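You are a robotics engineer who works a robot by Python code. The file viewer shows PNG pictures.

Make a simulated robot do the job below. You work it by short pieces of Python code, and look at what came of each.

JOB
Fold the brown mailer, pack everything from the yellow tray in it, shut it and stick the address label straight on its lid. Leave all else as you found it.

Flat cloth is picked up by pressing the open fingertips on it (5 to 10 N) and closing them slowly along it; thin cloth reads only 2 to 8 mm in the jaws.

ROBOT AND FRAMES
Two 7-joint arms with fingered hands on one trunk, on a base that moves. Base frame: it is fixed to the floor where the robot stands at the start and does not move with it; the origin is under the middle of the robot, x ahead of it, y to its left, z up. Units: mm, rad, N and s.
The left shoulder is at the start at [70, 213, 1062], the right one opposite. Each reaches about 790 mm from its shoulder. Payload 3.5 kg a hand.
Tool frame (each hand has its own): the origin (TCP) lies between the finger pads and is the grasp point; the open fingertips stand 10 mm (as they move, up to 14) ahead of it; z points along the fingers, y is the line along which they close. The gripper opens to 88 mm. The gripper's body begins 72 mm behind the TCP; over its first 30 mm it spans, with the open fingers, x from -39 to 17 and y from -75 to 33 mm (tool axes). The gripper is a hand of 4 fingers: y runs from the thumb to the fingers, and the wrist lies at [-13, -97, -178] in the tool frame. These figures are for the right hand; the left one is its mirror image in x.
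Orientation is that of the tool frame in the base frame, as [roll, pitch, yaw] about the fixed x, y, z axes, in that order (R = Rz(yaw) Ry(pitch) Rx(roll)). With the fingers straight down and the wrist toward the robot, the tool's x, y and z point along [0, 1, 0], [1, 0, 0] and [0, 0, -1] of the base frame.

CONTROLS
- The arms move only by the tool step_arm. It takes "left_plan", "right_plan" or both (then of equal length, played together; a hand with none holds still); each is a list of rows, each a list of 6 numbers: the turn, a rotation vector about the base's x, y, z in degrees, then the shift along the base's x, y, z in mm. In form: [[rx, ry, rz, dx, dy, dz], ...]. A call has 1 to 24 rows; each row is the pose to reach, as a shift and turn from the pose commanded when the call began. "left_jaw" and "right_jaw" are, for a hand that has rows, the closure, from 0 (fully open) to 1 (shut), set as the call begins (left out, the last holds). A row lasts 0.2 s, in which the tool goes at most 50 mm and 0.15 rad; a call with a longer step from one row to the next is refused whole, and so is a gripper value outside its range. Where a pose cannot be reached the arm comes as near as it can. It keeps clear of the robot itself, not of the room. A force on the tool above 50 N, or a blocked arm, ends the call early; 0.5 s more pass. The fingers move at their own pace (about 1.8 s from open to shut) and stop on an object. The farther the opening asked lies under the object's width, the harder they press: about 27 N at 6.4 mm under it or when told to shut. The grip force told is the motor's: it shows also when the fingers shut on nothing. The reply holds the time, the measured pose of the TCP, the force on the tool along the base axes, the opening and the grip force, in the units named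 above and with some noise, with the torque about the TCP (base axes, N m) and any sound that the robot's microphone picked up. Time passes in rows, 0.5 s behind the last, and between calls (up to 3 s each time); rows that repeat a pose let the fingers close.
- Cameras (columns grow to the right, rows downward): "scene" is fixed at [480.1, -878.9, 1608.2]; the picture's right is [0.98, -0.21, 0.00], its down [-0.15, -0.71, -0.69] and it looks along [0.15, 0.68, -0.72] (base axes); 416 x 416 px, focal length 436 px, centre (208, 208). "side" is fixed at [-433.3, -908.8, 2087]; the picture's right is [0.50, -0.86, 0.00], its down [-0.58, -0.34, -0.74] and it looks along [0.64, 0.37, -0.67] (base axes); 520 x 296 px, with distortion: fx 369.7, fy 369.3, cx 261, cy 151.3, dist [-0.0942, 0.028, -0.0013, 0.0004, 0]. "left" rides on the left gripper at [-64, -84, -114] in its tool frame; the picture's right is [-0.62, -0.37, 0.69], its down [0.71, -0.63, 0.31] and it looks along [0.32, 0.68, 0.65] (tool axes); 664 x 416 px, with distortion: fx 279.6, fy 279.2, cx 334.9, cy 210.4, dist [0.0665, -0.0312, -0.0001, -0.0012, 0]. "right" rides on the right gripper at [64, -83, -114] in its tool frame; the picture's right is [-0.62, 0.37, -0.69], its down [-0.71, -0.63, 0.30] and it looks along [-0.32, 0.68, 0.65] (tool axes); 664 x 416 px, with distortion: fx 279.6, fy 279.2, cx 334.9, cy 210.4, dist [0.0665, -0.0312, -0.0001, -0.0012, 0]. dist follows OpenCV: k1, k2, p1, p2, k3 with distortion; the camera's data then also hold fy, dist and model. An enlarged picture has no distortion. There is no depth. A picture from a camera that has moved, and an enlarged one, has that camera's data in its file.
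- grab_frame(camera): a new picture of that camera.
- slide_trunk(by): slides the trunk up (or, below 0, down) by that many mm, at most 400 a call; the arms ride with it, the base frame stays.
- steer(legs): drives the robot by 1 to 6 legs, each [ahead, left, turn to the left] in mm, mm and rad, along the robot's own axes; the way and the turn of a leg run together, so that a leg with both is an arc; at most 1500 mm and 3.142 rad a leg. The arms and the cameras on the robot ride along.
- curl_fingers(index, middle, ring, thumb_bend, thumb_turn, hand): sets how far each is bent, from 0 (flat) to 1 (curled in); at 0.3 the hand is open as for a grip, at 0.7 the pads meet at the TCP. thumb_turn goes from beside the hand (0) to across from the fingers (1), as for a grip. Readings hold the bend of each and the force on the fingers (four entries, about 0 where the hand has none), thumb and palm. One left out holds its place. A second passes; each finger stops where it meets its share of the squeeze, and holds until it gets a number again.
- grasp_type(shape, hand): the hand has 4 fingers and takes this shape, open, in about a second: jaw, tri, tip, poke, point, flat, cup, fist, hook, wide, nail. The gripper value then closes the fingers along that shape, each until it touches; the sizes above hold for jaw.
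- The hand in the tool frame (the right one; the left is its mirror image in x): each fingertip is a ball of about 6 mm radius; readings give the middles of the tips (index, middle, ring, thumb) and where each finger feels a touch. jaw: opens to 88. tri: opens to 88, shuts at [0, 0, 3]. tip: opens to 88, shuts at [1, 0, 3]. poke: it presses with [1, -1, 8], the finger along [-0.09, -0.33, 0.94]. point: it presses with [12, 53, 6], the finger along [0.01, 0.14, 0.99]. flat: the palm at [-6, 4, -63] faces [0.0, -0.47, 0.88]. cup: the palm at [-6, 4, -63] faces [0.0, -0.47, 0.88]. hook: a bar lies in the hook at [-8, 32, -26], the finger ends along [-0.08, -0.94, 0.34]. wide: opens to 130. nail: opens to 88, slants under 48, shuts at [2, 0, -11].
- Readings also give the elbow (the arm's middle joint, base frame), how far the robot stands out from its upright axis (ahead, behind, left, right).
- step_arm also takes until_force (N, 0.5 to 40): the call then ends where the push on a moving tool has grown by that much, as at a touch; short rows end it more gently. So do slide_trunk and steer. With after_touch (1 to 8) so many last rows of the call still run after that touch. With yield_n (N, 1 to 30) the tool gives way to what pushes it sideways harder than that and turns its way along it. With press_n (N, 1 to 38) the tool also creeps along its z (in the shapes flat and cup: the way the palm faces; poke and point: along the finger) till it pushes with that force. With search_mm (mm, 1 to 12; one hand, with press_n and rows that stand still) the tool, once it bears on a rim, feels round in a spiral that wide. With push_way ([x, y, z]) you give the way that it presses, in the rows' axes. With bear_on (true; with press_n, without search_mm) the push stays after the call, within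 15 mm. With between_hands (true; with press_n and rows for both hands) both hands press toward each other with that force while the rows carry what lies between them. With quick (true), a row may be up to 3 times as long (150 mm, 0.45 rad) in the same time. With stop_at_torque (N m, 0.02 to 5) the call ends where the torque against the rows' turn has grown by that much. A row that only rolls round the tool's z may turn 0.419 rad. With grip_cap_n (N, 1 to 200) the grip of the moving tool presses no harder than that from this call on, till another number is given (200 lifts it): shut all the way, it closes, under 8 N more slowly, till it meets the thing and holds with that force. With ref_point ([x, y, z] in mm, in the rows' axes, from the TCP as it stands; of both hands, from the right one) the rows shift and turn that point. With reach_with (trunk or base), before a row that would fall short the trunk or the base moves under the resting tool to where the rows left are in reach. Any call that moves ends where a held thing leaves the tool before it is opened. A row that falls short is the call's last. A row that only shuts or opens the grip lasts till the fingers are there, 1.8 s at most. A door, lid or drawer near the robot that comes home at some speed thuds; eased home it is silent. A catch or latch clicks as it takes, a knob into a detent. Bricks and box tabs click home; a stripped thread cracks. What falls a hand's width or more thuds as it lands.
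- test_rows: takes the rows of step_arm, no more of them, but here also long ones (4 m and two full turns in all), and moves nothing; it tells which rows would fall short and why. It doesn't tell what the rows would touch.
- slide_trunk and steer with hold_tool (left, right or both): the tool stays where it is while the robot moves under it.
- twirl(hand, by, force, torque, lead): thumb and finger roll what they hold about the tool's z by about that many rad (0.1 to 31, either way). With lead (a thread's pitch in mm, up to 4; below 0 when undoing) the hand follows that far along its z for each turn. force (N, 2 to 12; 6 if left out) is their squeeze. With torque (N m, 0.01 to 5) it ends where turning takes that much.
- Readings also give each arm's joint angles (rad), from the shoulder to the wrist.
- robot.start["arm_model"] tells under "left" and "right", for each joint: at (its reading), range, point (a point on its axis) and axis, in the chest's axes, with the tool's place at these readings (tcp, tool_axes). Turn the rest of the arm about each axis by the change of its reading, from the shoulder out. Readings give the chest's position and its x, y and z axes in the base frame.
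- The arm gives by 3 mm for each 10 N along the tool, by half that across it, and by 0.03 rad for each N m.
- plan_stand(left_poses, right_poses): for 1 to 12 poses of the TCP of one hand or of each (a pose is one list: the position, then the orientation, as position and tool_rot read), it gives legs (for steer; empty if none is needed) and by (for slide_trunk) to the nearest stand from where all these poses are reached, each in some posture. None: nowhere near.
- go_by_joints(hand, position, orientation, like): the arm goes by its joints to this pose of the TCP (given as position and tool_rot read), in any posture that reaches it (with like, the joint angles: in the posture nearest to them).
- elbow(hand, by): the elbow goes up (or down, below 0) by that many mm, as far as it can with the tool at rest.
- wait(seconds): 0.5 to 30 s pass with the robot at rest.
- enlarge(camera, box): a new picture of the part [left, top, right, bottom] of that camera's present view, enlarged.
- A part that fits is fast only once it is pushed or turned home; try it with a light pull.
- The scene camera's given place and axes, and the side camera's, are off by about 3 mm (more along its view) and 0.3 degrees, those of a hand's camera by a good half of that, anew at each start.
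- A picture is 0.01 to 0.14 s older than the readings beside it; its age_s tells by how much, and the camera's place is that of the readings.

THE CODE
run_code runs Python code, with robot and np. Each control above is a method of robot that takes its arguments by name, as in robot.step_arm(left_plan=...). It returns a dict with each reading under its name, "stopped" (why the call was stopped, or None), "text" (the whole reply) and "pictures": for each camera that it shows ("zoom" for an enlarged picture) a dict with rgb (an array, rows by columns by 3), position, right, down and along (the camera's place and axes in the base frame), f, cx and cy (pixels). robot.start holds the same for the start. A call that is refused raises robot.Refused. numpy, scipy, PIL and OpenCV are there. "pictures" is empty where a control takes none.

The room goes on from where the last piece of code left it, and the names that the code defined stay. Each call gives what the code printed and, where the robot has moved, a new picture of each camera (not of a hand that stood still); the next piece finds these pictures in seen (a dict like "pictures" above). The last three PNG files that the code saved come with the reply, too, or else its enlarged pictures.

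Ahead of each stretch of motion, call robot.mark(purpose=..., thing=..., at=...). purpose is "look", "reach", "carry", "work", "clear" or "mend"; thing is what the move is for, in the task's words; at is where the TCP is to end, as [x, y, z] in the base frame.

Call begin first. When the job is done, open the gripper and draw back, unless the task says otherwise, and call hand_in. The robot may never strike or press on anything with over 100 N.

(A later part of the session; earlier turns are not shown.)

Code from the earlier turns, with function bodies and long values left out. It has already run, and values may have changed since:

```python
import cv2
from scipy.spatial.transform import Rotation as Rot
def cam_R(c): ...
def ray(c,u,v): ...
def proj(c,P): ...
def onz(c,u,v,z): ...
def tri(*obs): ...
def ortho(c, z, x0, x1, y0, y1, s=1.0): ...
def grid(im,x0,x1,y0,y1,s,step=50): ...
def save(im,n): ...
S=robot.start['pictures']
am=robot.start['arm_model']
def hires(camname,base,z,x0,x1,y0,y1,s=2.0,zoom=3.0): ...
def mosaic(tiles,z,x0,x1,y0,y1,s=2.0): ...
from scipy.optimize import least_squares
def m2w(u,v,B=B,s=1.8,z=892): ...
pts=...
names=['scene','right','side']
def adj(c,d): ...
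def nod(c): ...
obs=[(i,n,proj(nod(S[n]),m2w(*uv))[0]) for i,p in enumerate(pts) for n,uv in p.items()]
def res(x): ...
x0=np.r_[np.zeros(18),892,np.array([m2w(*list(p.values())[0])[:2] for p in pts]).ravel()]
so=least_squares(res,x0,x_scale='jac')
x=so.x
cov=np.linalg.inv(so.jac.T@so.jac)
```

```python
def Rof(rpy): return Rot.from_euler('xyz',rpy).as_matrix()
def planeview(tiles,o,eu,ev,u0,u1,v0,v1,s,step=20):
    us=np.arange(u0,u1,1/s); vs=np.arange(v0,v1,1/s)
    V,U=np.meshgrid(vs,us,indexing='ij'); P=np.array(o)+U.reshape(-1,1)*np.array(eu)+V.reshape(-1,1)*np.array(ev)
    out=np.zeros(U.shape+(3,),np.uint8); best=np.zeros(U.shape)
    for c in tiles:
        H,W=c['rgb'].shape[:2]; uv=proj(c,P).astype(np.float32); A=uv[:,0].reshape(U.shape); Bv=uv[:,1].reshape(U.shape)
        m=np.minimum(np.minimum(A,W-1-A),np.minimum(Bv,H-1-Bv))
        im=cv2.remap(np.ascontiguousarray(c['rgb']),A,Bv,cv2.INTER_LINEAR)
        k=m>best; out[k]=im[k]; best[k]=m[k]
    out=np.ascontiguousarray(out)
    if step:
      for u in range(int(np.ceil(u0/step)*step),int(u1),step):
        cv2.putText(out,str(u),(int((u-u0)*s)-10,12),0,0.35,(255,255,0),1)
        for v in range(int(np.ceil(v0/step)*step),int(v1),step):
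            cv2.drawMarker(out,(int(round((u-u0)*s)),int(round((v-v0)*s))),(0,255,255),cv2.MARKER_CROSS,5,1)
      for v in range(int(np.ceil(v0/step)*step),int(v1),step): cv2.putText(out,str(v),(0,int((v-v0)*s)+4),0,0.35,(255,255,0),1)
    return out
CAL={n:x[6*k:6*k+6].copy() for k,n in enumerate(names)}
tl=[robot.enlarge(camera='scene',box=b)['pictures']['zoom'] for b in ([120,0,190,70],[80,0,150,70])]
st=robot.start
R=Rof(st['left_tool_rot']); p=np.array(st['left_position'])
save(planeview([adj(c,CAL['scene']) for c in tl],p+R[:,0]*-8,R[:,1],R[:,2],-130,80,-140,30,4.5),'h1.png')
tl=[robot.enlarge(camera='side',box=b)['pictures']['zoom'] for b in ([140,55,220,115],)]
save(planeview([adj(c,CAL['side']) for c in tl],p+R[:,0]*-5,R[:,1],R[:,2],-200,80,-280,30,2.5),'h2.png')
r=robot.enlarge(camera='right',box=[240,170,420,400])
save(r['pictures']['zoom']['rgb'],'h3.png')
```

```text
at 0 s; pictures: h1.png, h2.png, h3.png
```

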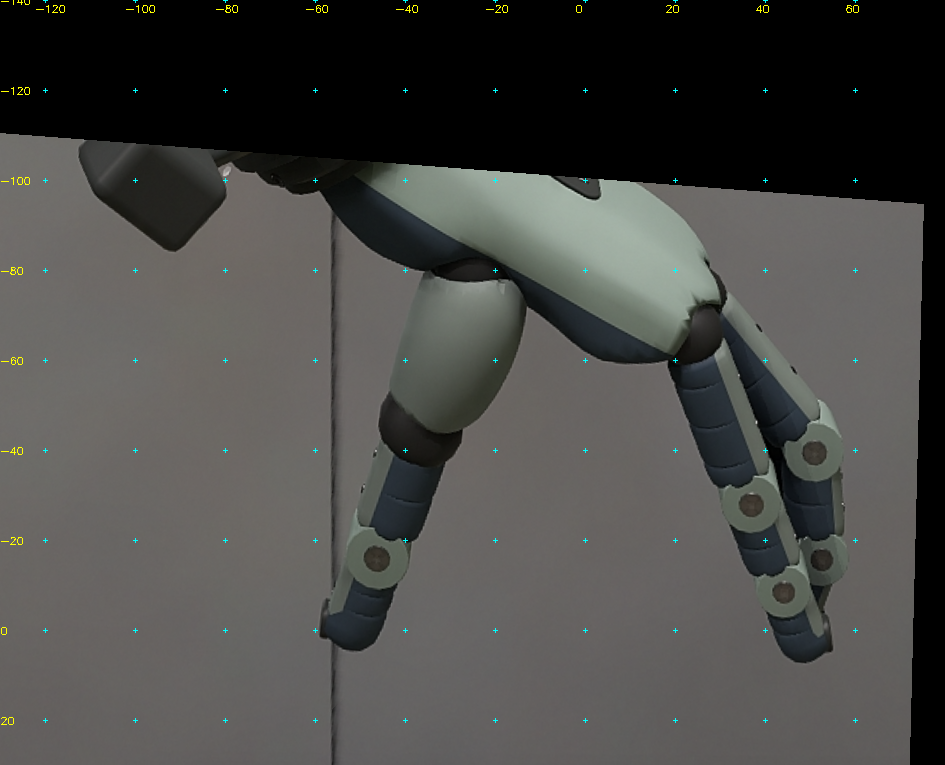

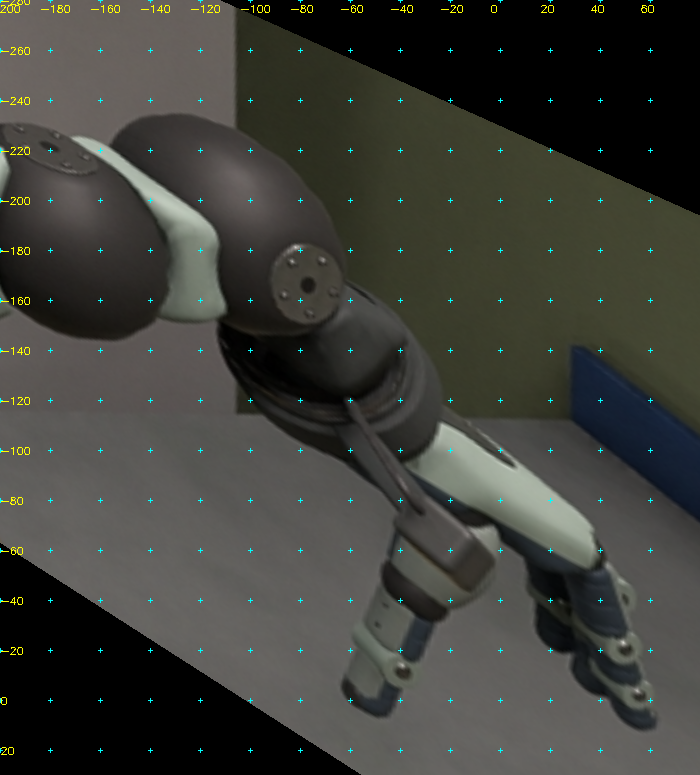

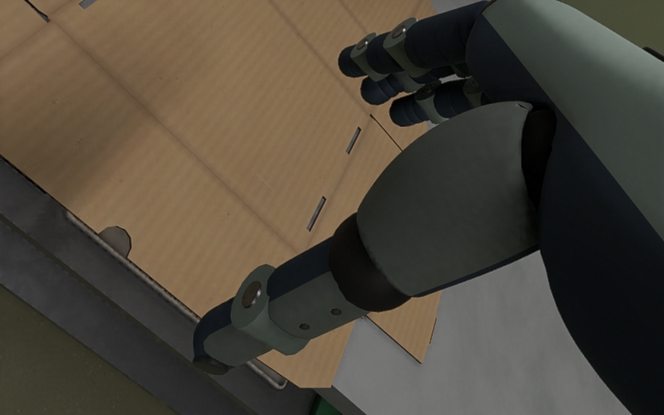

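```python
lib=r'''
import numpy as np, cv2
from scipy.spatial.transform import Rotation as Rot, Slerp
def Rof(rpy): return Rot.from_euler('xyz',rpy).as_matrix()
def rv(v): return Rot.from_rotvec(v).as_matrix()
def Rz(d): return rv([0,0,np.radians(d)])
def Ry(d): return rv([0,np.radians(d),0])
def Rx(d): return rv([np.radians(d),0,0])
R0=np.array([[0,1,0],[1,0,0],[0,0,-1.]]).T
def HR(yaw=0,th=90,roll=0):
    # yaw: heading of tool y (0 = +x); th: tool z below the horizontal (90 = straight down); roll about the heading
    return Rz(yaw)@Rx(roll)@Ry(-(90-th))@R0
def skew(a): return np.array([[0,-a[2],a[1]],[a[2],0,-a[0]],[-a[1],a[0],0]])
class Arm:
    def __init__(s,m):
        s.at=np.array(m['at']); s.rg=np.array(m['range']); s.pt=np.array(m['point'],float); s.ax=np.array(m['axis'],float); s.ax/=np.linalg.norm(s.ax,axis=1)[:,None]
        s.tcp=np.array(m['tcp'],float); s.R=np.array(m['tool_axes'],float).T; s.K=[skew(a) for a in s.ax]
    def fk(s,q):
        R=np.eye(3); t=np.zeros(3); P=[];A=[]
        for i in range(7):
            P.append(R@s.pt[i]+t); A.append(R@s.ax[i]); d=q[i]-s.at[i]; K=s.K[i]
            Ri=np.eye(3)+np.sin(d)*K+(1-np.cos(d))*K@K
            t=t+R@(s.pt[i]-Ri@s.pt[i]); R=R@Ri
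        return R@s.tcp+t,R@s.R,np.array(P),np.array(A)
    def ik(s,p,R,q0,it=80,k=0.03):
        q=np.array(q0,float); mid=s.rg.mean(1); hw=(s.rg[:,1]-s.rg[:,0])/2
        for n in range(it):
            pp,RR,P,A=s.fk(q); e=np.r_[(p-pp)/200,Rot.from_matrix(R@RR.T).as_rotvec()]
            if np.linalg.norm(e)<2e-4 and n>6: break
            J=np.vstack([np.cross(A,pp-P).T/200,A.T]); g=-k*((q-mid)/hw)**5*(n<it-15)
            w=np.ones(7)
            for _ in range(3):
                Jw=J*w; Ji=(Jw.T@np.linalg.inv(Jw@Jw.T+1e-3*np.eye(6)))*w[:,None]
                dq=Ji@e+(np.eye(7)-Ji@J)@(g*w)
                b=((q<=s.rg[:,0]+0.021)&(dq<0))|((q>=s.rg[:,1]-0.021)&(dq>0))
                if not b.any(): break
                w[b]=0
            m=np.abs(dq).max(); dq*=min(1,0.3/max(m,1e-9))
            q=np.clip(q+dq,s.rg[:,0]+0.02,s.rg[:,1]-0.02)
        pp,RR,P,A=s.fk(q)
        return q,np.linalg.norm(p-pp),np.degrees(np.linalg.norm(Rot.from_matrix(R@RR.T).as_rotvec())),P
    def margin(s,q): return np.minimum(q-s.rg[:,0],s.rg[:,1]-q)
# ---- mailer: box frame u ahead, v left, w up from the blank's top face
LU,LV,HH=76.7,117.2,75.0
def T4(R=np.eye(3),t=(0,0,0)):
    T=np.eye(4); T[:3,:3]=R; T[:3,3]=t; return T
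def hinge(p,out,ang):
    out=np.array(out,float); ax=np.cross(out,[0,0,1.]); R=rv(ax*np.radians(ang)); p=np.array(p,float)
    return T4(R,p-R@p)
def panels(a):
    g=lambda k:a.get(k,0); P={}; zc=-1.2
    def add(n,T,poly): P[n]=(np.c_[np.array(poly,float),np.full(len(poly),zc),np.ones(len(poly))]@T.T)[:,:3]
    add('base',np.eye(4),[(-LU,-LV),(LU,-LV),(LU,LV),(-LU,LV)])
    TF=hinge((-LU,0,zc),(-1,0,0),g('F')); TB=hinge((LU,0,zc),(1,0,0),g('B')); E=115.7
    add('F',TF,[(-LU,-E),(-LU,E),(-LU-HH,E),(-LU-HH,-E)]); add('B',TB,[(LU,-E),(LU,E),(LU+HH,E),(LU+HH,-E)])
    TL=TB@hinge((LU+HH,0,zc),(1,0,0),g('lid')); u1=LU+HH; u2=u1+149; W=107.6
    add('lid',TL,[(u1,-W),(u1,W),(u2,W),(u2,-W)])
    add('tuck',TL@hinge((u2,0,zc),(1,0,0),g('tuck')),[(u2,-103),(u2,103),(u2+50,103),(u2+64,97),(u2+69.5,83),(u2+69.5,-83),(u2+64,-97),(u2+50,-103)])
    for sn,s in (('L',1),('R',-1)):
        for wn,T,d in (('F',TF,-1),('B',TB,1)):
            add('e'+wn+sn,T@hinge((0,s*E,zc),(0,s,0),g('e'+wn+sn)),[(d*(LU+3),s*E),(d*(LU+3),s*(E+72.3)),(d*(LU+57),s*(E+72.3)),(d*(LU+69),s*(E+47)),(d*(LU+72),s*E)])
        add('d'+sn,TL@hinge((0,s*W,zc),(0,s,0),g('d'+sn)),[(u1+2,s*W),(u1+5,s*(W+12)),(u1+13,s*(W+27)),(u1+30,s*(W+44)),(u1+64,s*(W+65.5)),(u1+118,s*(W+65.5)),(u1+141,s*W)])
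        T=hinge((0,s*LV,zc),(0,s,0),g('S'+sn)); add('S'+sn,T,[(-78,s*LV),(78,s*LV),(78,s*(LV+76)),(-78,s*(LV+76))])
        T=T@hinge((0,s*(LV+76),zc),(0,s,0),g('T'+sn)); add('T'+sn,T,[(-74,s*(LV+76)),(74,s*(LV+76)),(74,s*(LV+82.5)),(-74,s*(LV+82.5))])
        T=T@hinge((0,s*(LV+82.5),zc),(0,s,0),g('I'+sn)); add('I'+sn,T,[(-73.5,s*(LV+82.5)),(73.5,s*(LV+82.5)),(71,s*(LV+156)),(-71,s*(LV+156))])
    return P
def polydist(X,poly):
    n=np.cross(poly[1]-poly[0],poly[2]-poly[1]); n/=np.linalg.norm(n); c=poly.mean(0)
    inside=np.ones(len(X),bool); dm=np.full(len(X),1e9)
    for i in range(len(poly)):
        a=poly[i]; b=poly[(i+1)%len(poly)]; e=b-a; m=np.cross(n,e); m*=np.sign(m@(c-a))
        inside&=((X-a)@m>=0); t=np.clip((X-a)@e/(e@e),0,1); dm=np.minimum(dm,np.linalg.norm(X-a-t[:,None]*e,axis=1))
    return np.where(inside,np.abs((X-poly[0])@n),dm)
'''
open('lib.py','w').write(lib); exec(lib)
ARM={h:Arm(am[h]) for h in ('left','right')}
for h in ARM:
    p,R,P,A=ARM[h].fk(np.array(st[h+'_joint angles'])); print(h,np.array(st['chest axes']).T@p+st['chest position'],st[h+'_position'])
BOX=dict(c=np.array([539.0,-434.9,885.0]),yaw=-0.8)
def b2w(p): return BOX['c']+np.array(p,float)@Rz(BOX['yaw']).T
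def w2b(p): return (np.array(p,float)-BOX['c'])@Rz(BOX['yaw'])
def overlay(c,a,scale=2,col=(0,255,255),extra=None):
    im=cv2.resize(np.ascontiguousarray(c['rgb']),None,fx=scale,fy=scale,interpolation=cv2.INTER_CUBIC)
    for n,poly in panels(a).items():
        W=b2w(poly)
        for i in range(len(W)):
            uv=(proj(c,np.linspace(W[i],W[(i+1)%len(W)],8))+0.5)*scale-0.5
            if np.abs(uv).max()<5000: cv2.polylines(im,[np.round(uv*8).astype(np.int32)],False,col,1,cv2.LINE_AA,3)
    if extra is not None:
        for uv in (proj(c,extra)+0.5)*scale-0.5:
            if np.abs(uv).max()<5000: cv2.drawMarker(im,(int(round(uv[0])),int(round(uv[1]))),(255,0,0),cv2.MARKER_CROSS,7,1)
    return im
def tipsw(r,h): return np.array(r[h+'_position'])+np.array(r[h+'_fingertips'])@Rof(r[h+'_tool_rot']).T
ex=np.vstack([tipsw(st,'left'),tipsw(st,'right')])
save(overlay(adj(S['scene'],CAL['scene']),{},2.5,extra=ex),'v1.png')
save(overlay(adj(S['right'],CAL['right']),{},1.6,extra=ex),'v2.png')
```

```text
left [ 559.7    6.5 1170. ] [563.0, 6.8, 1168.4]
right [ 378.8 -410.7 1079.2] [381.2, -412.7, 1077.1]
at 0 s; pictures: v1.png, v2.png
```

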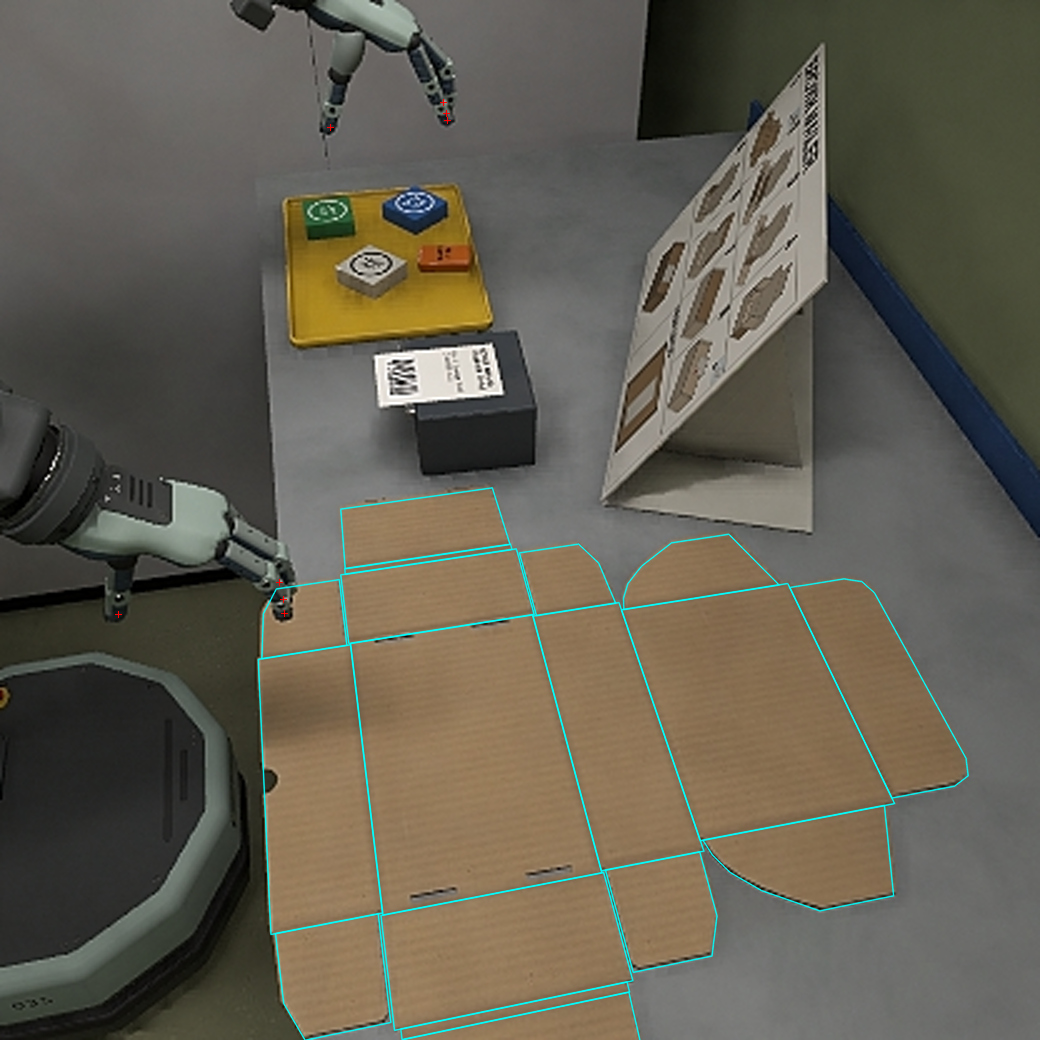

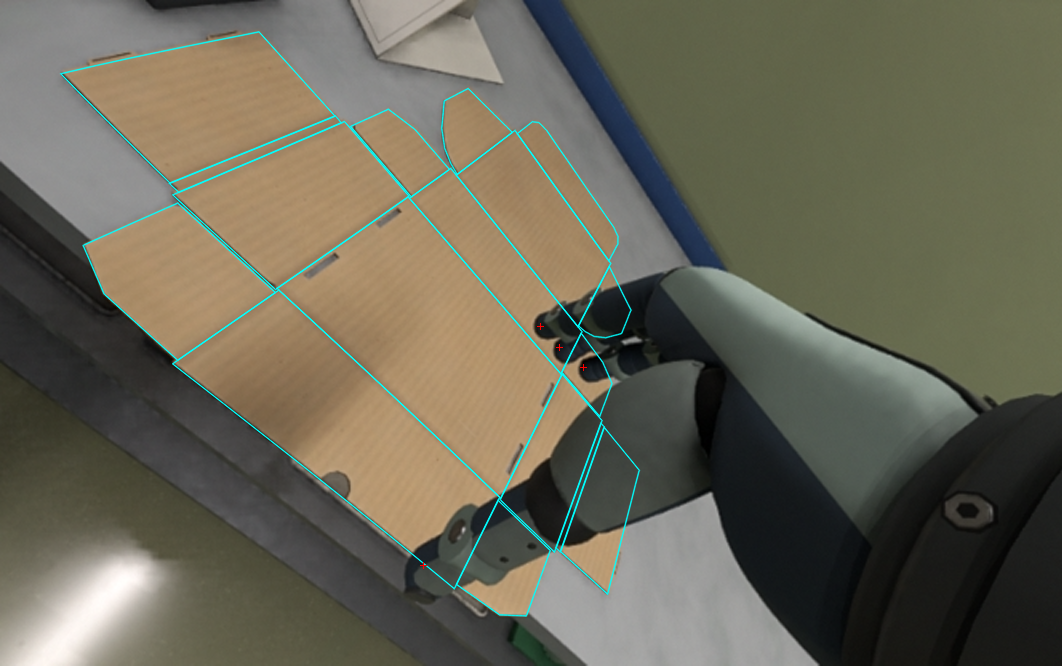

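```python
KEEP={}
KEEP['scene_tray']=robot.enlarge(camera='scene',box=[115,65,195,125])['pictures']['zoom']
KEEP['scene_label']=robot.enlarge(camera='scene',box=[145,125,220,195])['pictures']['zoom']
KEEP['side_tray']=robot.enlarge(camera='side',box=[125,108,210,150])['pictures']['zoom']
KEEP['side_label']=robot.enlarge(camera='side',box=[180,115,260,165])['pictures']['zoom']
KEEP['left_tray']=robot.enlarge(camera='left',box=[290,270,520,416])['pictures']['zoom']
KEEP['left_label']=robot.enlarge(camera='left',box=[430,135,660,315])['pictures']['zoom']
for k in ('scene_tray','side_tray','left_tray'): save(cv2.resize(KEEP[k]['rgb'],None,fx=2,fy=2,interpolation=cv2.INTER_CUBIC),k+'.png')
```

```text
at 0 s; pictures: scene_tray.png, side_tray.png, left_tray.png
```

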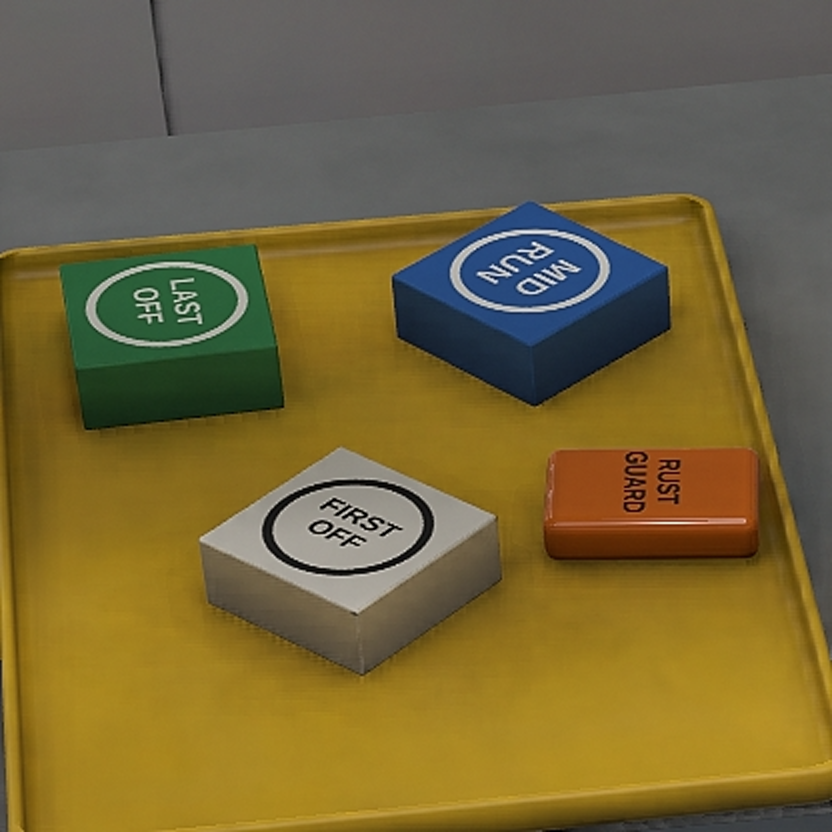

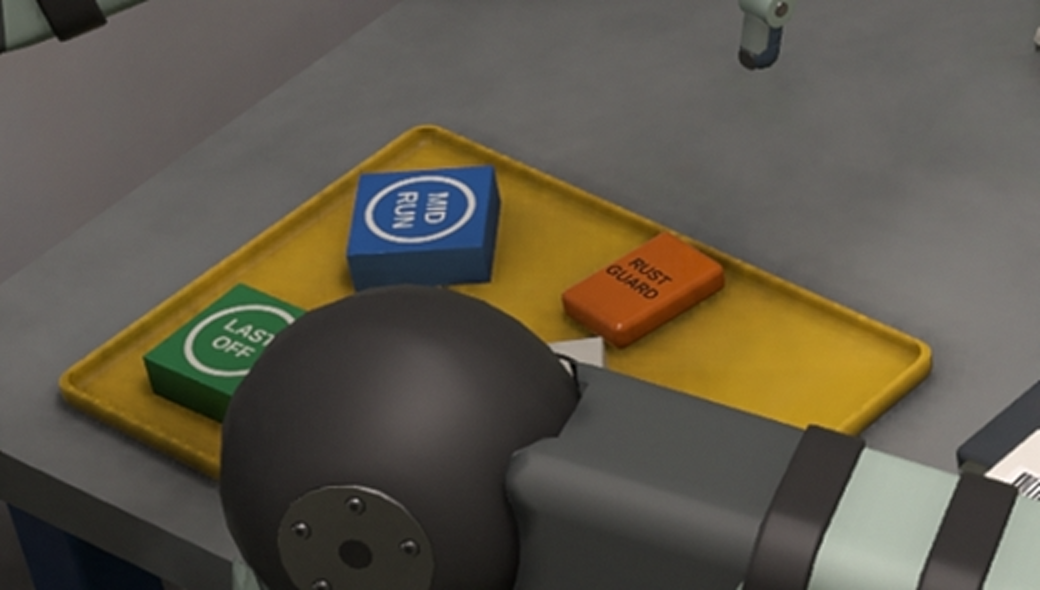

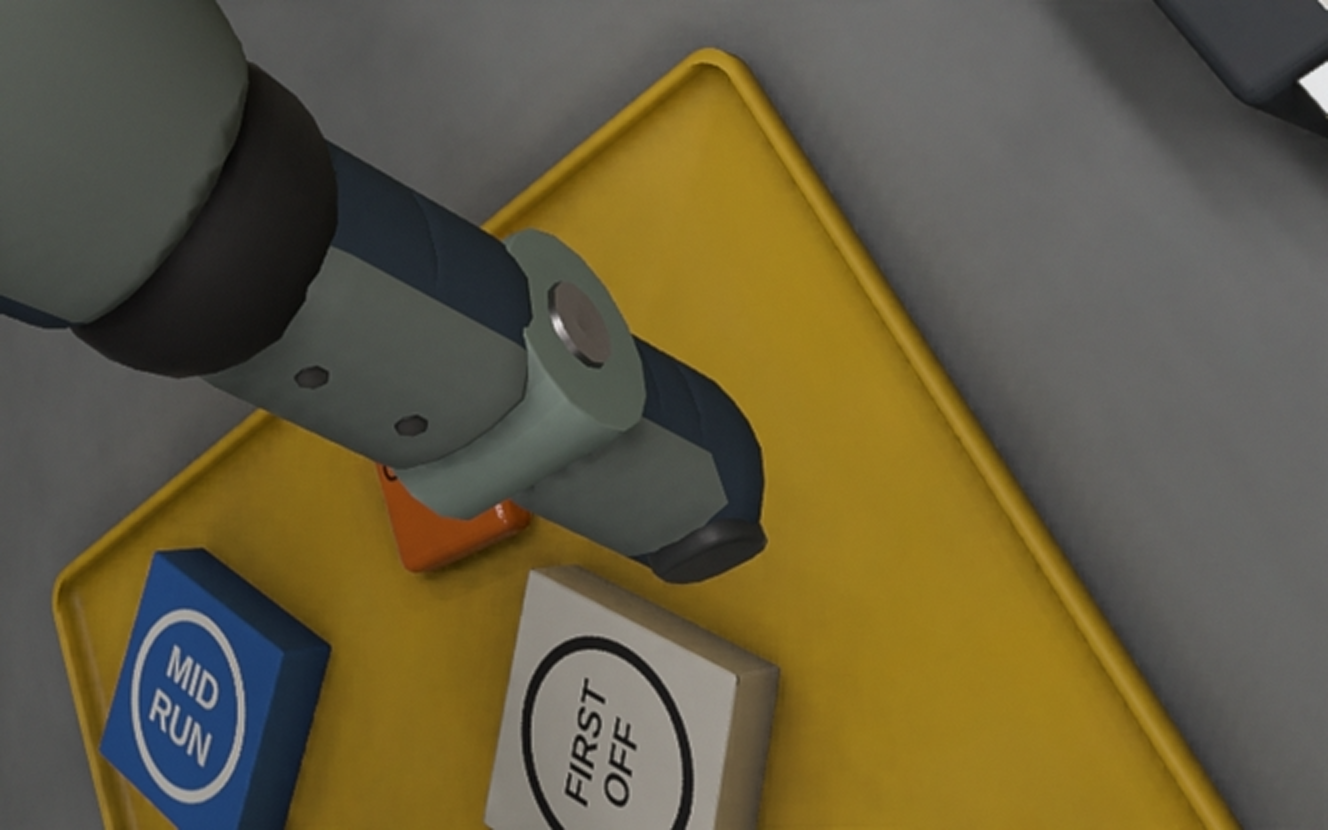

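```python
def C(k,n): return adj(KEEP[k],CAL[n]) if n in CAL else KEEP[k]
save(cv2.resize(KEEP['scene_label']['rgb'],None,fx=2,fy=2,interpolation=cv2.INTER_CUBIC),'a.png')
save(cv2.resize(KEEP['side_label']['rgb'],None,fx=2,fy=2,interpolation=cv2.INTER_CUBIC),'b.png')
save(cv2.resize(KEEP['left_label']['rgb'],None,fx=1.5,fy=1.5,interpolation=cv2.INTER_CUBIC),'c.png')
sc=adj(S['scene'],CAL['scene']); sd=adj(S['side'],CAL['side'])
print('card foot',onz(sc,241,200,883),onz(sc,324.5,212.5,883))
print('card top right',tri((sc,331,112.5),(sd,278.5,92.5)),'top left',tri((sc,329,17.5),(sd,228,57.5)))
```

```text
card foot [ 711.8 -200.8  883. ] [ 886.4 -278.6  883. ]
card top right (array([ 855.4, -254.3, 1139. ]), [0.3, 0.3]) top left (array([1018.8,  137.7, 1138.6]), [0.2, 0.2])
at 0 s; pictures: a.png, b.png, c.png
```

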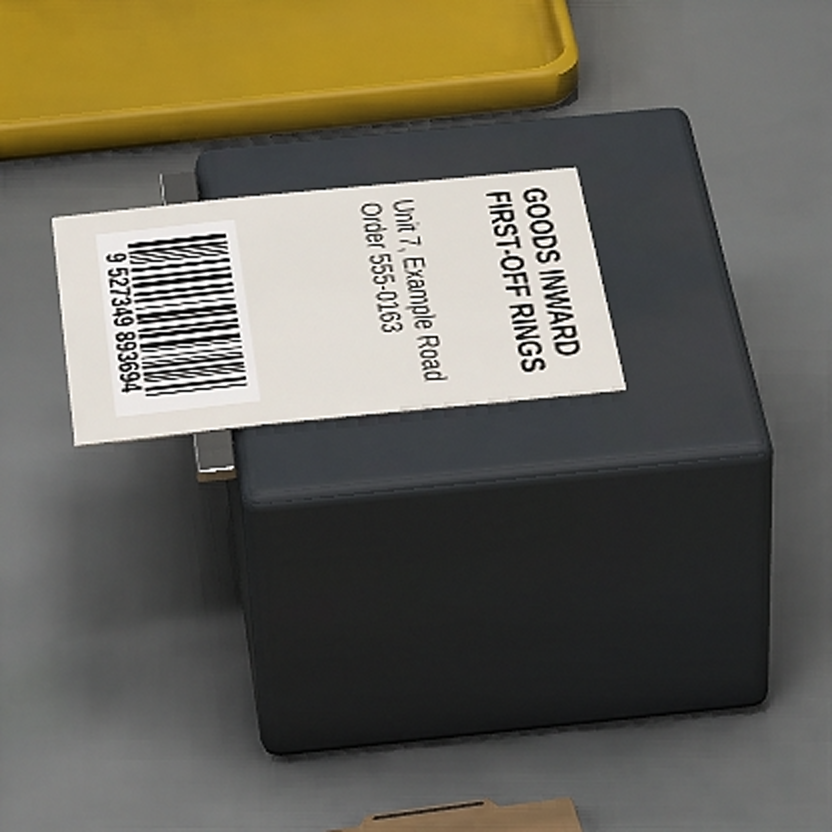

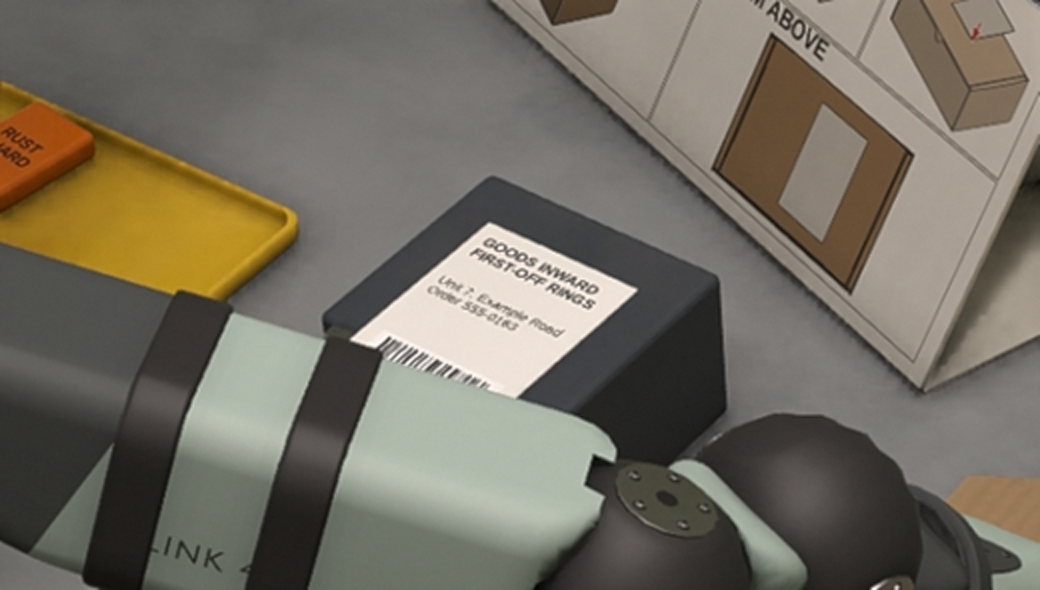

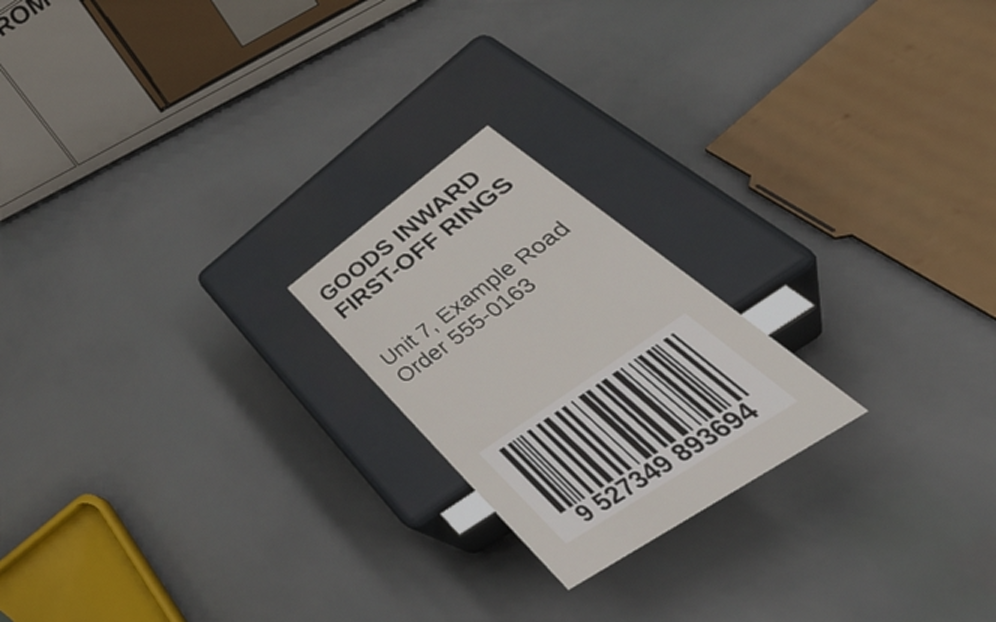

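```python
cs=C('scene_label','scene'); cd=C('side_label','side'); cl=KEEP['left_label']
h=lambda u,v,s:((u+0.5)/s-0.5,(v+0.5)/s-0.5)
for nm,ob in dict(farL=[(cs,*h(578,168,2)),(cd,*h(488,222,2)),(cl,*h(288,288,1.5))],farR=[(cs,*h(627,390,2)),(cd,*h(637,290,2)),(cl,*h(488,125,1.5))],
   nearL=[(cs,*h(51,217,2)),(cl,*h(569,590,1.5))],nearR=[(cs,*h(75,446,2)),(cl,*h(868,410,1.5))],
   dFR=[(cs,*h(770,450,2)),(cd,*h(717,278,2)),(cl,*h(484,36,1.5))],dFL=[(cs,*h(685,109,2)),(cd,*h(493,176,2)),(cl,*h(200,277,1.5))],dNR=[(cs,*h(243,502,2)),(cl,*h(814,259,1.5))]).items():
    print(nm,*tri(*ob))
lib2=r'''
def chain(base,tip,L,side,k=0.7):
    base=np.array(base,float); tip=np.array(tip,float); d=tip-base; D=np.linalg.norm(d); e=d/D
    n=np.array(side,float); n=n-e*(n@e); n/=np.linalg.norm(n)
    def pts(b):
        an=np.array([0,-b,-b*(1+k)]); return np.vstack([[0,0],np.cumsum(np.c_[np.cos(an),np.sin(an)]*np.array(L)[:,None],0)])
    bs=np.linspace(0,1.7,60); ds=np.array([np.linalg.norm(pts(b)[-1]) for b in bs]); b=bs[np.argmin(abs(ds-D))]
    p=pts(b); a=-np.arctan2(p[-1,1],p[-1,0]); p=p@np.array([[np.cos(a),np.sin(a)],[-np.sin(a),np.cos(a)]])*D/np.linalg.norm(p[-1])
    return base+p[:,:1]*e+p[:,1:]*n
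def handmodel(tips,hand):
    # tips in the tool frame of that hand; gives spheres (tool frame), radii, names
    m=np.array([1 if hand=='right' else -1,1,1.]); tips=np.array(tips,float)*m; S=[]
    def cap(a,b,r0,r1,n):
        a=np.array(a,float); b=np.array(b,float); k=max(2,int(np.linalg.norm(b-a)/(0.6*min(r0,r1)))+1)
        for t in np.linspace(0,1,k): S.append((*(a+(b-a)*t),r0+(r1-r0)*t,n))
    for i,(n,b) in enumerate((('index',(8,26,-66)),('middle',(-10,27,-66)),('ring',(-28,24,-66)))):
        d=tips[i]-b; c=chain(b,tips[i],(40,21,12),(0,d[2],-d[1]))
        cap(c[0],c[1],8,7,n+'1'); cap(c[1],c[2],7,6.5,n+'2'); cap(c[2],c[3],6.5,6,n+'3')
        cap((b[0]*0.6-5,-48,-104),(b[0]*0.8-2,b[1]-8,b[2]-8),19,14,'palm')
    b=np.array((3,-23,-80.)); d=tips[3]-b; c=chain(b,tips[3],(38,30,17),(0,-d[2],d[1]),1.0)
    cap(c[0],c[1],13,10,'thumb1'); cap(c[1],c[2],8,7.5,'thumb2'); cap(c[2],c[3],7.5,6.5,'thumb3')
    cap((-13,-60,-128),(-13,-97,-178),36,45,'wrist'); cap((70,-91,-124),(70,-91,-123),23,23,'cam'); cap((60,-91,-130),(10,-75,-140),10,10,'cam')
    return np.array([s[:3] for s in S])*m,np.array([s[3] for s in S]),np.array([s[4] for s in S])
JAW0=np.array([[5,49,2],[-9,50,3],[-23,50,0],[0,-50,1.]]); JAW1=np.array([[5,6,3],[-9,6,3],[-23,6,0],[0,-7,3.]])
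def jawtips(c,hand): return (JAW0+(JAW1-JAW0)*c)*np.array([1 if hand=='right' else -1,1,1.])
def placed(hm,p,R): return hm[0]@R.T+p,hm[1],hm[2]
def clear(H,a=None,skip=(),lim=12,other=None):
    X,r,n=H; out={}
    def rec(k,d):
        i=np.argmin(d)
        if d[i]<lim: out[k]=(str(n[i]),round(float(d[i]),1))
    if a is not None:
        Xb=w2b(X)
        for k,poly in panels(a).items():
            if k not in skip: rec(k,polydist(Xb,poly)-r-1.2)
    def boxd(lo,hi): return np.linalg.norm(np.maximum(np.maximum(np.array(lo)-X,X-np.array(hi)),0),axis=1)-r
    if 'table' not in skip: rec('table',boxd((407,-1500,BOX['c'][2]-42),(1100,500,BOX['c'][2]-2.5)))
    if 'disp' not in skip: rec('disp',boxd((548,-140,880),(664,-30,960))); rec('label',boxd((515,-125,955),(640,-45,960)))
    rec('card',polydist(X,np.array([[712,-201,883],[855,-254,1139],[1019,138,1139],[876,191,883.]]))-r-2)
    rec('stand',polydist(X,np.array([[712,-201,884],[886,-279,884],[1050,113,884],[876,191,884.]]))-r-2)
    if other is not None:
        D=np.linalg.norm(X[:,None]-other[0][None],axis=2)-r[:,None]-other[1][None]; i,j=np.unravel_index(np.argmin(D),D.shape)
        if D[i,j]<lim+25: out['other']=(str(n[i]),str(other[2][j]),round(float(D[i,j]),1))
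    return out
def bp(p,R,at=(0,0,0)):
    # pose in the box frame of the tool point 'at' -> TCP pose in the base frame
    Rw=Rz(BOX['yaw'])@R; return b2w(p)-Rw@np.array(at,float),Rw
def ikbest(hand,p,R,chest,n=14,seed=0):
    A=ARM[hand]; rng=np.random.default_rng(seed); out=[]
    for i in range(n):
        q0=A.at if i==0 else rng.uniform(A.rg[:,0],A.rg[:,1])
        q,e,er,P=A.ik(p-chest,R,q0,it=60)
        if e<1 and er<0.5: out.append((A.margin(q).min(),q,P[3]+chest))
    return sorted(out,key=lambda t:-t[0])
'''
open('lib2.py','w').write(lib2); exec(lib2)
```

```text
farL [640.8 -42.6 956.6] [0.5, 0.1, 0.4]
farR [ 636.3 -118.1  956.2] [0.7, 0.4, 0.6]
nearL [527.1 -35.4 956.2] [1.3, 1.3]
nearR [ 522.7 -110.7  955.3] [1.3, 1.3]
dFR [ 661.4 -139.8  953.3] [0.2, 0.4, 0.3]
dFL [668.3 -24.7 954.4] [0.4, 0.8, 0.5]
dNR [ 554.2 -132.7  953.5] [1.5, 1.5]
at 0 s; pictures: none, as the robot has not moved
```

```python
th0=(0,-50,1); 
cands={
 'L hold':('left',*bp((-5,45,4),HR(-80,90,0))),
 'L hold45':('left',*bp((0,45,4),HR(-50,85,0))),
 'R front0':('right',*bp((-150,-55,-15),HR(10,50),th0)),
 'R front1':('right',*bp((-45,-55,55),HR(10,75),th0)),
 'R dust thumb':('right',*bp((195,-150,4),HR(50,60),(0,-20,-5))),
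 'R dust thumb90':('right',*bp((235,-175,4),HR(80,60),(0,-20,-5))),
 'R dust claw':('right',*bp((282,-145,4),HR(0,100),(0,20,-5))),
 'R dust palmup':('right',*bp((215,-170,4),HR(70+180,180-30),(0,50,3))),
 'R lid up':('right',*bp((50,-140,150),HR(20,100),(0,50,3))),
 'R side0':('right',*bp((-20,-275,4),HR(75,60),(0,-20,-5))),
 'R side1':('right',*bp((0,-124,140),HR(75,80),th0)),
 'R side2':('right',*bp((0,-113,25),HR(90,90))),
}
for x0,dz in ((0,0),(0,120),(0,210),(60,0),(60,120),(60,210)):
    chest=np.array([x0+1.5,-435,1062+dz]); print('--',x0,dz)
    for k,(hd,p,R) in cands.items():
        o=ikbest(hd,p,R,chest,n=8)
        print('  %-14s'%k, 'none' if not o else 'm=%.2f q=%s elbow=%s'%(o[0][0],np.round(o[0][1],1),np.round(o[0][2])))
```

```text
-- 0 0
  L hold         m=0.64 q=[ 2.2  0.2  0.5  1.5 -0.1 -0.6 -1.2] elbow=[ 314. -164. 1219.]
  L hold45       m=0.65 q=[ 2.3  0.3  0.5  1.8  0.  -0.1 -0.9] elbow=[ 296. -151. 1239.]
  R front0       none
  R front1       m=0.12 q=[ 1.9  0.5  1.6  1.9  1.3  0.5 -0.3] elbow=[ 332. -749. 1154.]
  R dust thumb   m=0.53 q=[ 1.5  0.4  1.4  0.6  0.3 -0.7 -1.7] elbow=[ 353. -731. 1050.]
  R dust thumb90 none
  R dust claw    none
  R dust palmup  none
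  R lid up       m=0.10 q=[ 2.7 -0.3 -0.5  1.5 -0.9 -0.6  0.2] elbow=[ 223. -571. 1305.]
  R side0        m=0.88 q=[ 1.6  1.2  1.5  1.4  0.6 -0.9 -2.1] elbow=[ 210. -907. 1062.]
  R side1        m=0.53 q=[ 2.   0.6  1.4  1.3  0.9 -0.7 -1.7] elbow=[ 303. -788. 1178.]
  R side2        m=0.54 q=[ 1.9  0.6  1.2  1.3  0.9 -0.7 -2.1] elbow=[ 320. -780. 1147.]
-- 0 120
  L hold         m=0.81 q=[ 1.6  0.5  1.2  1.4  0.7 -0.4 -1.9] elbow=[ 346. -115. 1188.]
  L hold45       m=0.85 q=[ 1.5  0.6  1.3  1.7  0.6  0.1 -1.5] elbow=[ 329.  -78. 1170.]
  R front0       m=0.19 q=[ 1.7  0.1  0.5  2.3  0.   1.8 -0.5] elbow=[ 364. -656. 1211.]
  R front1       m=0.28 q=[ 1.5  0.5  1.6  1.9  1.2  0.9 -0.5] elbow=[ 343. -760. 1165.]
  R dust thumb   none
  R dust thumb90 none
  R dust claw    none
  R dust palmup  none
  R lid up       m=0.18 q=[ 2.   0.6  1.4  1.6  1.3 -0.  -0.9] elbow=[ 305. -801. 1274.]
  R side0        m=0.84 q=[ 1.3  1.1  1.4  1.3  0.3 -0.9 -2.2] elbow=[ 230. -892. 1140.]
  R side1        m=0.72 q=[ 1.8  0.7  1.4  1.5  0.7 -0.5 -1.8] elbow=[ 311. -809. 1238.]
  R side2        m=0.71 q=[ 1.7  0.6  1.2  1.3  0.8 -0.6 -2.2] elbow=[ 333. -780. 1204.]
-- 0 210
  L hold         m=0.78 q=[ 1.4  0.4  1.2  1.2  0.5 -0.4 -2. ] elbow=[ 349. -136. 1225.]
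  L hold45       m=0.94 q=[ 1.3  0.5  1.3  1.5  0.4  0.2 -1.6] elbow=[ 328.  -94. 1204.]
  R front0       m=0.09 q=[ 0.4  0.5  1.5  1.9 -1.4  0.6 -2.9] elbow=[ 172. -758. 1018.]
  R front1       m=0.68 q=[ 1.   0.6  1.9  1.8  0.6  1.1 -1.4] elbow=[ 291. -778. 1126.]
  R dust thumb   none
  R dust thumb90 none
  R dust claw    none
  R dust palmup  none
  R lid up       m=0.40 q=[ 1.8  0.7  1.3  1.7  1.1  0.1 -0.9] elbow=[ 312. -806. 1330.]
  R side0        m=0.87 q=[ 1.1  0.9  1.3  1.   0.  -1.  -2.1] elbow=[ 252. -861. 1180.]
  R side1        m=0.87 q=[ 1.6  0.7  1.3  1.5  0.6 -0.4 -1.9] elbow=[ 318. -807. 1284.]
  R side2        m=0.78 q=[ 1.5  0.5  1.1  1.2  0.6 -0.6 -2.2] elbow=[ 341. -762. 1244.]
-- 60 0
  L hold         m=0.64 q=[ 1.9  0.6  1.4  1.8  0.8 -0.4 -1.7] elbow=[ 376.  -72. 1133.]
  L hold45       m=0.51 q=[ 1.9  0.7  1.4  2.   0.8  0.1 -1.1] elbow=[ 364.  -52. 1128.]
  R front0       none
  R front1       m=0.11 q=[2.1 0.4 1.4 2.2 1.4 0.5 0.1] elbow=[ 371. -739. 1207.]
  R dust thumb   m=1.04 q=[ 1.5  0.7  1.5  1.2  0.3 -0.4 -1.7] elbow=[ 373. -815. 1050.]
  R dust thumb90 none
  R dust claw    none
  R dust palmup  m=0.44 q=[ 1.9  0.2  0.3  0.5 -0.3 -1.3  2.1] elbow=[ 417. -685. 1121.]
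  R lid up       m=0.05 q=[ 2.3  0.7  1.4  1.7  1.4 -0.3 -0.8] elbow=[ 316. -803. 1231.]
  R side0        m=0.78 q=[ 1.5  1.4  1.6  1.7  0.6 -0.8 -2.1] elbow=[ 214. -931. 1057.]
  R side1        m=0.54 q=[ 2.1  0.8  1.5  1.7  0.9 -0.6 -1.6] elbow=[ 336. -829. 1170.]
  R side2        m=0.53 q=[ 1.9  0.7  1.3  1.7  0.9 -0.6 -1.9] elbow=[ 352. -826. 1140.]
-- 60 120
  L hold         m=0.81 q=[ 1.6  0.6  1.2  1.7  0.6 -0.2 -1.8] elbow=[ 389.  -79. 1191.]
  L hold45       m=0.59 q=[ 1.5  0.7  1.4  1.9  0.7  0.3 -1.4] elbow=[ 371.  -51. 1154.]
  R front0       none
  R front1       m=0.08 q=[1.7 0.4 1.4 2.1 1.4 0.9 0. ] elbow=[ 410. -736. 1214.]
  R dust thumb   m=0.93 q=[ 1.3  0.6  1.4  1.   0.1 -0.4 -1.8] elbow=[ 379. -789. 1110.]
  R dust thumb90 none
  R dust claw    none
  R dust palmup  m=0.34 q=[ 1.6  0.1  0.3  0.4 -0.3 -1.1  2. ] elbow=[ 423. -681. 1167.]
  R lid up       m=0.20 q=[ 2.1  0.8  1.4  1.9  1.3 -0.  -0.7] elbow=[ 338. -827. 1289.]
  R side0        m=0.79 q=[ 1.3  1.3  1.4  1.6  0.3 -0.8 -2.2] elbow=[ 238. -920. 1146.]
  R side1        m=0.70 q=[ 1.8  0.8  1.4  1.8  0.7 -0.4 -1.7] elbow=[ 344. -844. 1235.]
  R side2        m=0.71 q=[ 1.7  0.7  1.2  1.7  0.8 -0.4 -2.1] elbow=[ 366. -824. 1202.]
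-- 60 210
  L hold         m=0.93 q=[ 1.4  0.5  1.2  1.5  0.5 -0.2 -1.9] elbow=[ 395.  -96. 1228.]
  L hold45       m=0.76 q=[ 0.9  0.7  1.8  1.7  0.7  0.4 -1.8] elbow=[ 336.  -61. 1132.]
  R front0       none
  R front1       m=0.46 q=[ 0.8  0.6  1.9  2.1  0.6  1.3 -1.4] elbow=[ 322. -791. 1100.]
  R dust thumb   m=0.49 q=[ 1.1  0.4  1.4  0.5 -0.1 -0.6 -1.8] elbow=[ 383. -727. 1143.]
  R dust thumb90 none
  R dust claw    none
  R dust palmup  none
  R lid up       m=0.32 q=[ 1.8  0.8  1.3  2.   1.1  0.2 -0.7] elbow=[ 353. -833. 1326.]
  R side0        m=0.79 q=[ 1.1  1.1  1.3  1.3  0.  -0.9 -2.2] elbow=[ 268. -897. 1197.]
  R side1        m=0.72 q=[ 1.6  0.8  1.3  1.8  0.6 -0.2 -1.8] elbow=[ 352. -842. 1284.]
  R side2        m=0.83 q=[ 1.5  0.7  1.2  1.5  0.6 -0.4 -2.2] elbow=[ 376. -808. 1246.]
at 0 s; pictures: none, as the robot has not moved
```

```python
def interp(p0,Ra,p1,Rb,n):
    sl=Slerp([0,1],Rot.from_matrix([Ra,Rb])); return [(p0+(p1-p0)*t,sl(t).as_matrix()) for t in np.linspace(0,1,n+1)[1:]]
def track(hand,poses,chest,q0):
    A=ARM[hand]; q=np.array(q0); out=[]
    for p,R in poses:
        q,e,er,P=A.ik(p-chest,R,q,it=40); out.append((q.copy(),e,er,A.margin(q).min(),P+chest))
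    return out
tt=(0,-26,2)
for x0,dz in ((-30,150),(0,100),(0,150),(0,200),(30,150)):
    chest=np.array([x0+1.5,-435,1062+dz]); pS=np.array(st['right_position'])+[x0,-435,dz]
    for yaw,th in ((0,60),(20,60),(35,55),(50,55),(50,65)):
        a=bp((-146,-60,-14),HR(yaw,th),tt); b=bp((-45,-60,55),HR(yaw*0.6,90),tt)
        o=track('right',interp(pS,R0,*a,10)+interp(*a,*b,6),chest,st['right_joint angles'])
        print(x0,dz,yaw,th,'err %.1f'%max(k[1] for k in o),'m %.2f'%min(k[3] for k in o[3:]),o[9][0],np.round(o[9][4][3]),o[-1][0])
```

```text
-30 150 0 60 err 24.9 m 0.02 [ 1.8 -0.4  0.5  2.1  1.4  1.   1.2] [ 306. -523. 1248.] [2.1 0.1 0.7 1.7 0.7 0.3 0. ]
-30 150 20 60 err 17.5 m 0.02 [ 1.3  0.5  0.7  2.1 -1.4  1.1 -2.4] [ 290. -767. 1110.] [ 1.4  0.4  1.8  1.6  1.3  0.7 -0.8]
-30 150 35 55 err 11.7 m 0.02 [ 1.5  0.4  0.3  2.1 -1.4  0.8 -2. ] [ 312. -752. 1165.] [ 2.1  0.2  0.7  1.7  0.5  0.2 -0.4]
-30 150 50 55 err 2.3 m 0.02 [ 1.6  0.3  0.1  2.  -1.3  0.5 -1.8] [ 322. -734. 1205.] [ 2.2 -0.   0.3  1.7  0.   0.1 -0.4]
-30 150 50 65 err 0.0 m 0.03 [ 1.8  0.1  0.   2.  -1.1  0.6 -1.5] [ 330. -683. 1257.] [ 2.2 -0.1  0.3  1.7 -0.1  0.1 -0.3]
0 100 0 60 err 37.9 m 0.02 [ 2.  -0.4  0.7  2.3  1.4  0.8  1.3] [ 319. -520. 1260.] [2.2 0.2 0.8 1.9 0.9 0.2 0.1]
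0 100 20 60 err 33.2 m 0.02 [ 2.1 -0.2  0.2  2.4 -0.4  1.5 -0.4] [ 335. -571. 1271.] [ 1.6  0.5  1.7  1.8  1.4  0.6 -0.5]
0 100 35 55 err 25.0 m 0.02 [ 1.5  0.6  0.4  2.3 -1.4  0.8 -2.3] [ 324. -791. 1117.] [ 2.3  0.2  0.6  1.9  0.5  0.2 -0.3]
0 100 50 55 err 12.9 m 0.02 [ 1.8  0.4  0.1  2.3 -1.3  0.5 -2. ] [ 346. -748. 1190.] [ 2.4 -0.1  0.3  1.9 -0.1  0.1 -0.3]
0 100 50 65 err 8.7 m 0.02 [ 2.   0.  -0.1  2.3 -1.3  0.7 -1.6] [ 352. -663. 1250.] [ 2.4 -0.2  0.1  1.9 -0.2  0.1 -0.2]
0 150 0 60 err 36.7 m 0.02 [ 1.8 -0.4  0.6  2.1  1.4  1.   1.3] [ 335. -522. 1256.] [2.1 0.1 0.7 1.9 0.8 0.3 0.1]
0 150 20 60 err 28.5 m 0.02 [ 0.8  0.6  1.2  2.2 -1.3  0.9 -2.8] [ 240. -802. 1027.] [ 1.3  0.4  1.9  1.8  1.4  0.8 -0.7]
0 150 35 55 err 21.7 m 0.02 [ 1.3  0.5  0.5  2.2 -1.4  0.7 -2.3] [ 318. -784. 1129.] [ 2.   0.3  0.8  1.9  0.6  0.4 -0.5]
0 150 50 55 err 10.1 m 0.02 [ 1.6  0.4  0.2  2.1 -1.3  0.5 -2. ] [ 344. -756. 1188.] [ 2.2  0.   0.4  1.9  0.1  0.2 -0.4]
0 150 50 65 err 6.8 m 0.02 [ 1.8  0.1 -0.   2.1 -1.2  0.7 -1.7] [ 362. -678. 1245.] [ 2.3 -0.1  0.2  1.9 -0.1  0.2 -0.3]
0 200 0 60 err 33.7 m 0.02 [ 1.6 -0.4  0.5  2.   1.4  1.   1.2] [ 339. -525. 1250.] [2.  0.  0.6 1.8 0.7 0.4 0.1]
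0 200 20 60 err 24.4 m 0.02 [ 0.9  0.6  0.9  2.  -1.4  0.9 -2.6] [ 262. -785. 1085.] [ 1.   0.4  2.1  1.7  1.3  1.  -1. ]
0 200 35 55 err 17.2 m 0.02 [ 1.2  0.5  0.5  2.  -1.3  0.7 -2.2] [ 310. -774. 1145.] [ 1.8  0.4  1.   1.8  0.7  0.5 -0.6]
0 200 50 55 err 8.1 m 0.02 [ 1.4  0.4  0.2  1.9 -1.3  0.5 -2. ] [ 336. -755. 1192.] [ 2.   0.1  0.5  1.8  0.2  0.3 -0.5]
0 200 50 65 err 5.1 m 0.02 [ 1.6  0.1  0.   2.  -1.2  0.7 -1.7] [ 362. -689. 1244.] [ 2.1 -0.   0.3  1.8  0.   0.3 -0.4]
30 150 0 60 err 47.7 m 0.02 [ 1.8 -0.4  0.6  2.2  1.4  0.9  1.3] [ 363. -522. 1263.] [2.1 0.1 0.8 2.  0.9 0.4 0.2]
30 150 20 60 err 41.3 m 0.02 [ 0.7  0.6  1.2  2.3 -1.4  0.8 -3. ] [ 248. -800. 1008.] [ 0.4  0.1  2.5  2.  -0.3  1.7 -3. ]
30 150 35 55 err 30.9 m 0.02 [ 1.2  0.6  0.6  2.3 -1.4  0.6 -2.5] [ 317. -808. 1092.] [ 1.9  0.4  1.   2.   0.8  0.5 -0.5]
30 150 50 55 err 18.9 m 0.02 [ 1.5  0.5  0.2  2.2 -1.3  0.5 -2.2] [ 362. -775. 1167.] [ 2.2  0.   0.4  2.   0.1  0.3 -0.4]
30 150 50 65 err 16.0 m 0.02 [ 1.7  0.2  0.   2.2 -1.3  0.7 -1.9] [ 390. -703. 1224.] [ 2.3 -0.1  0.3  2.  -0.1  0.3 -0.3]
at 0 s; pictures: none, as the robot has not moved
```

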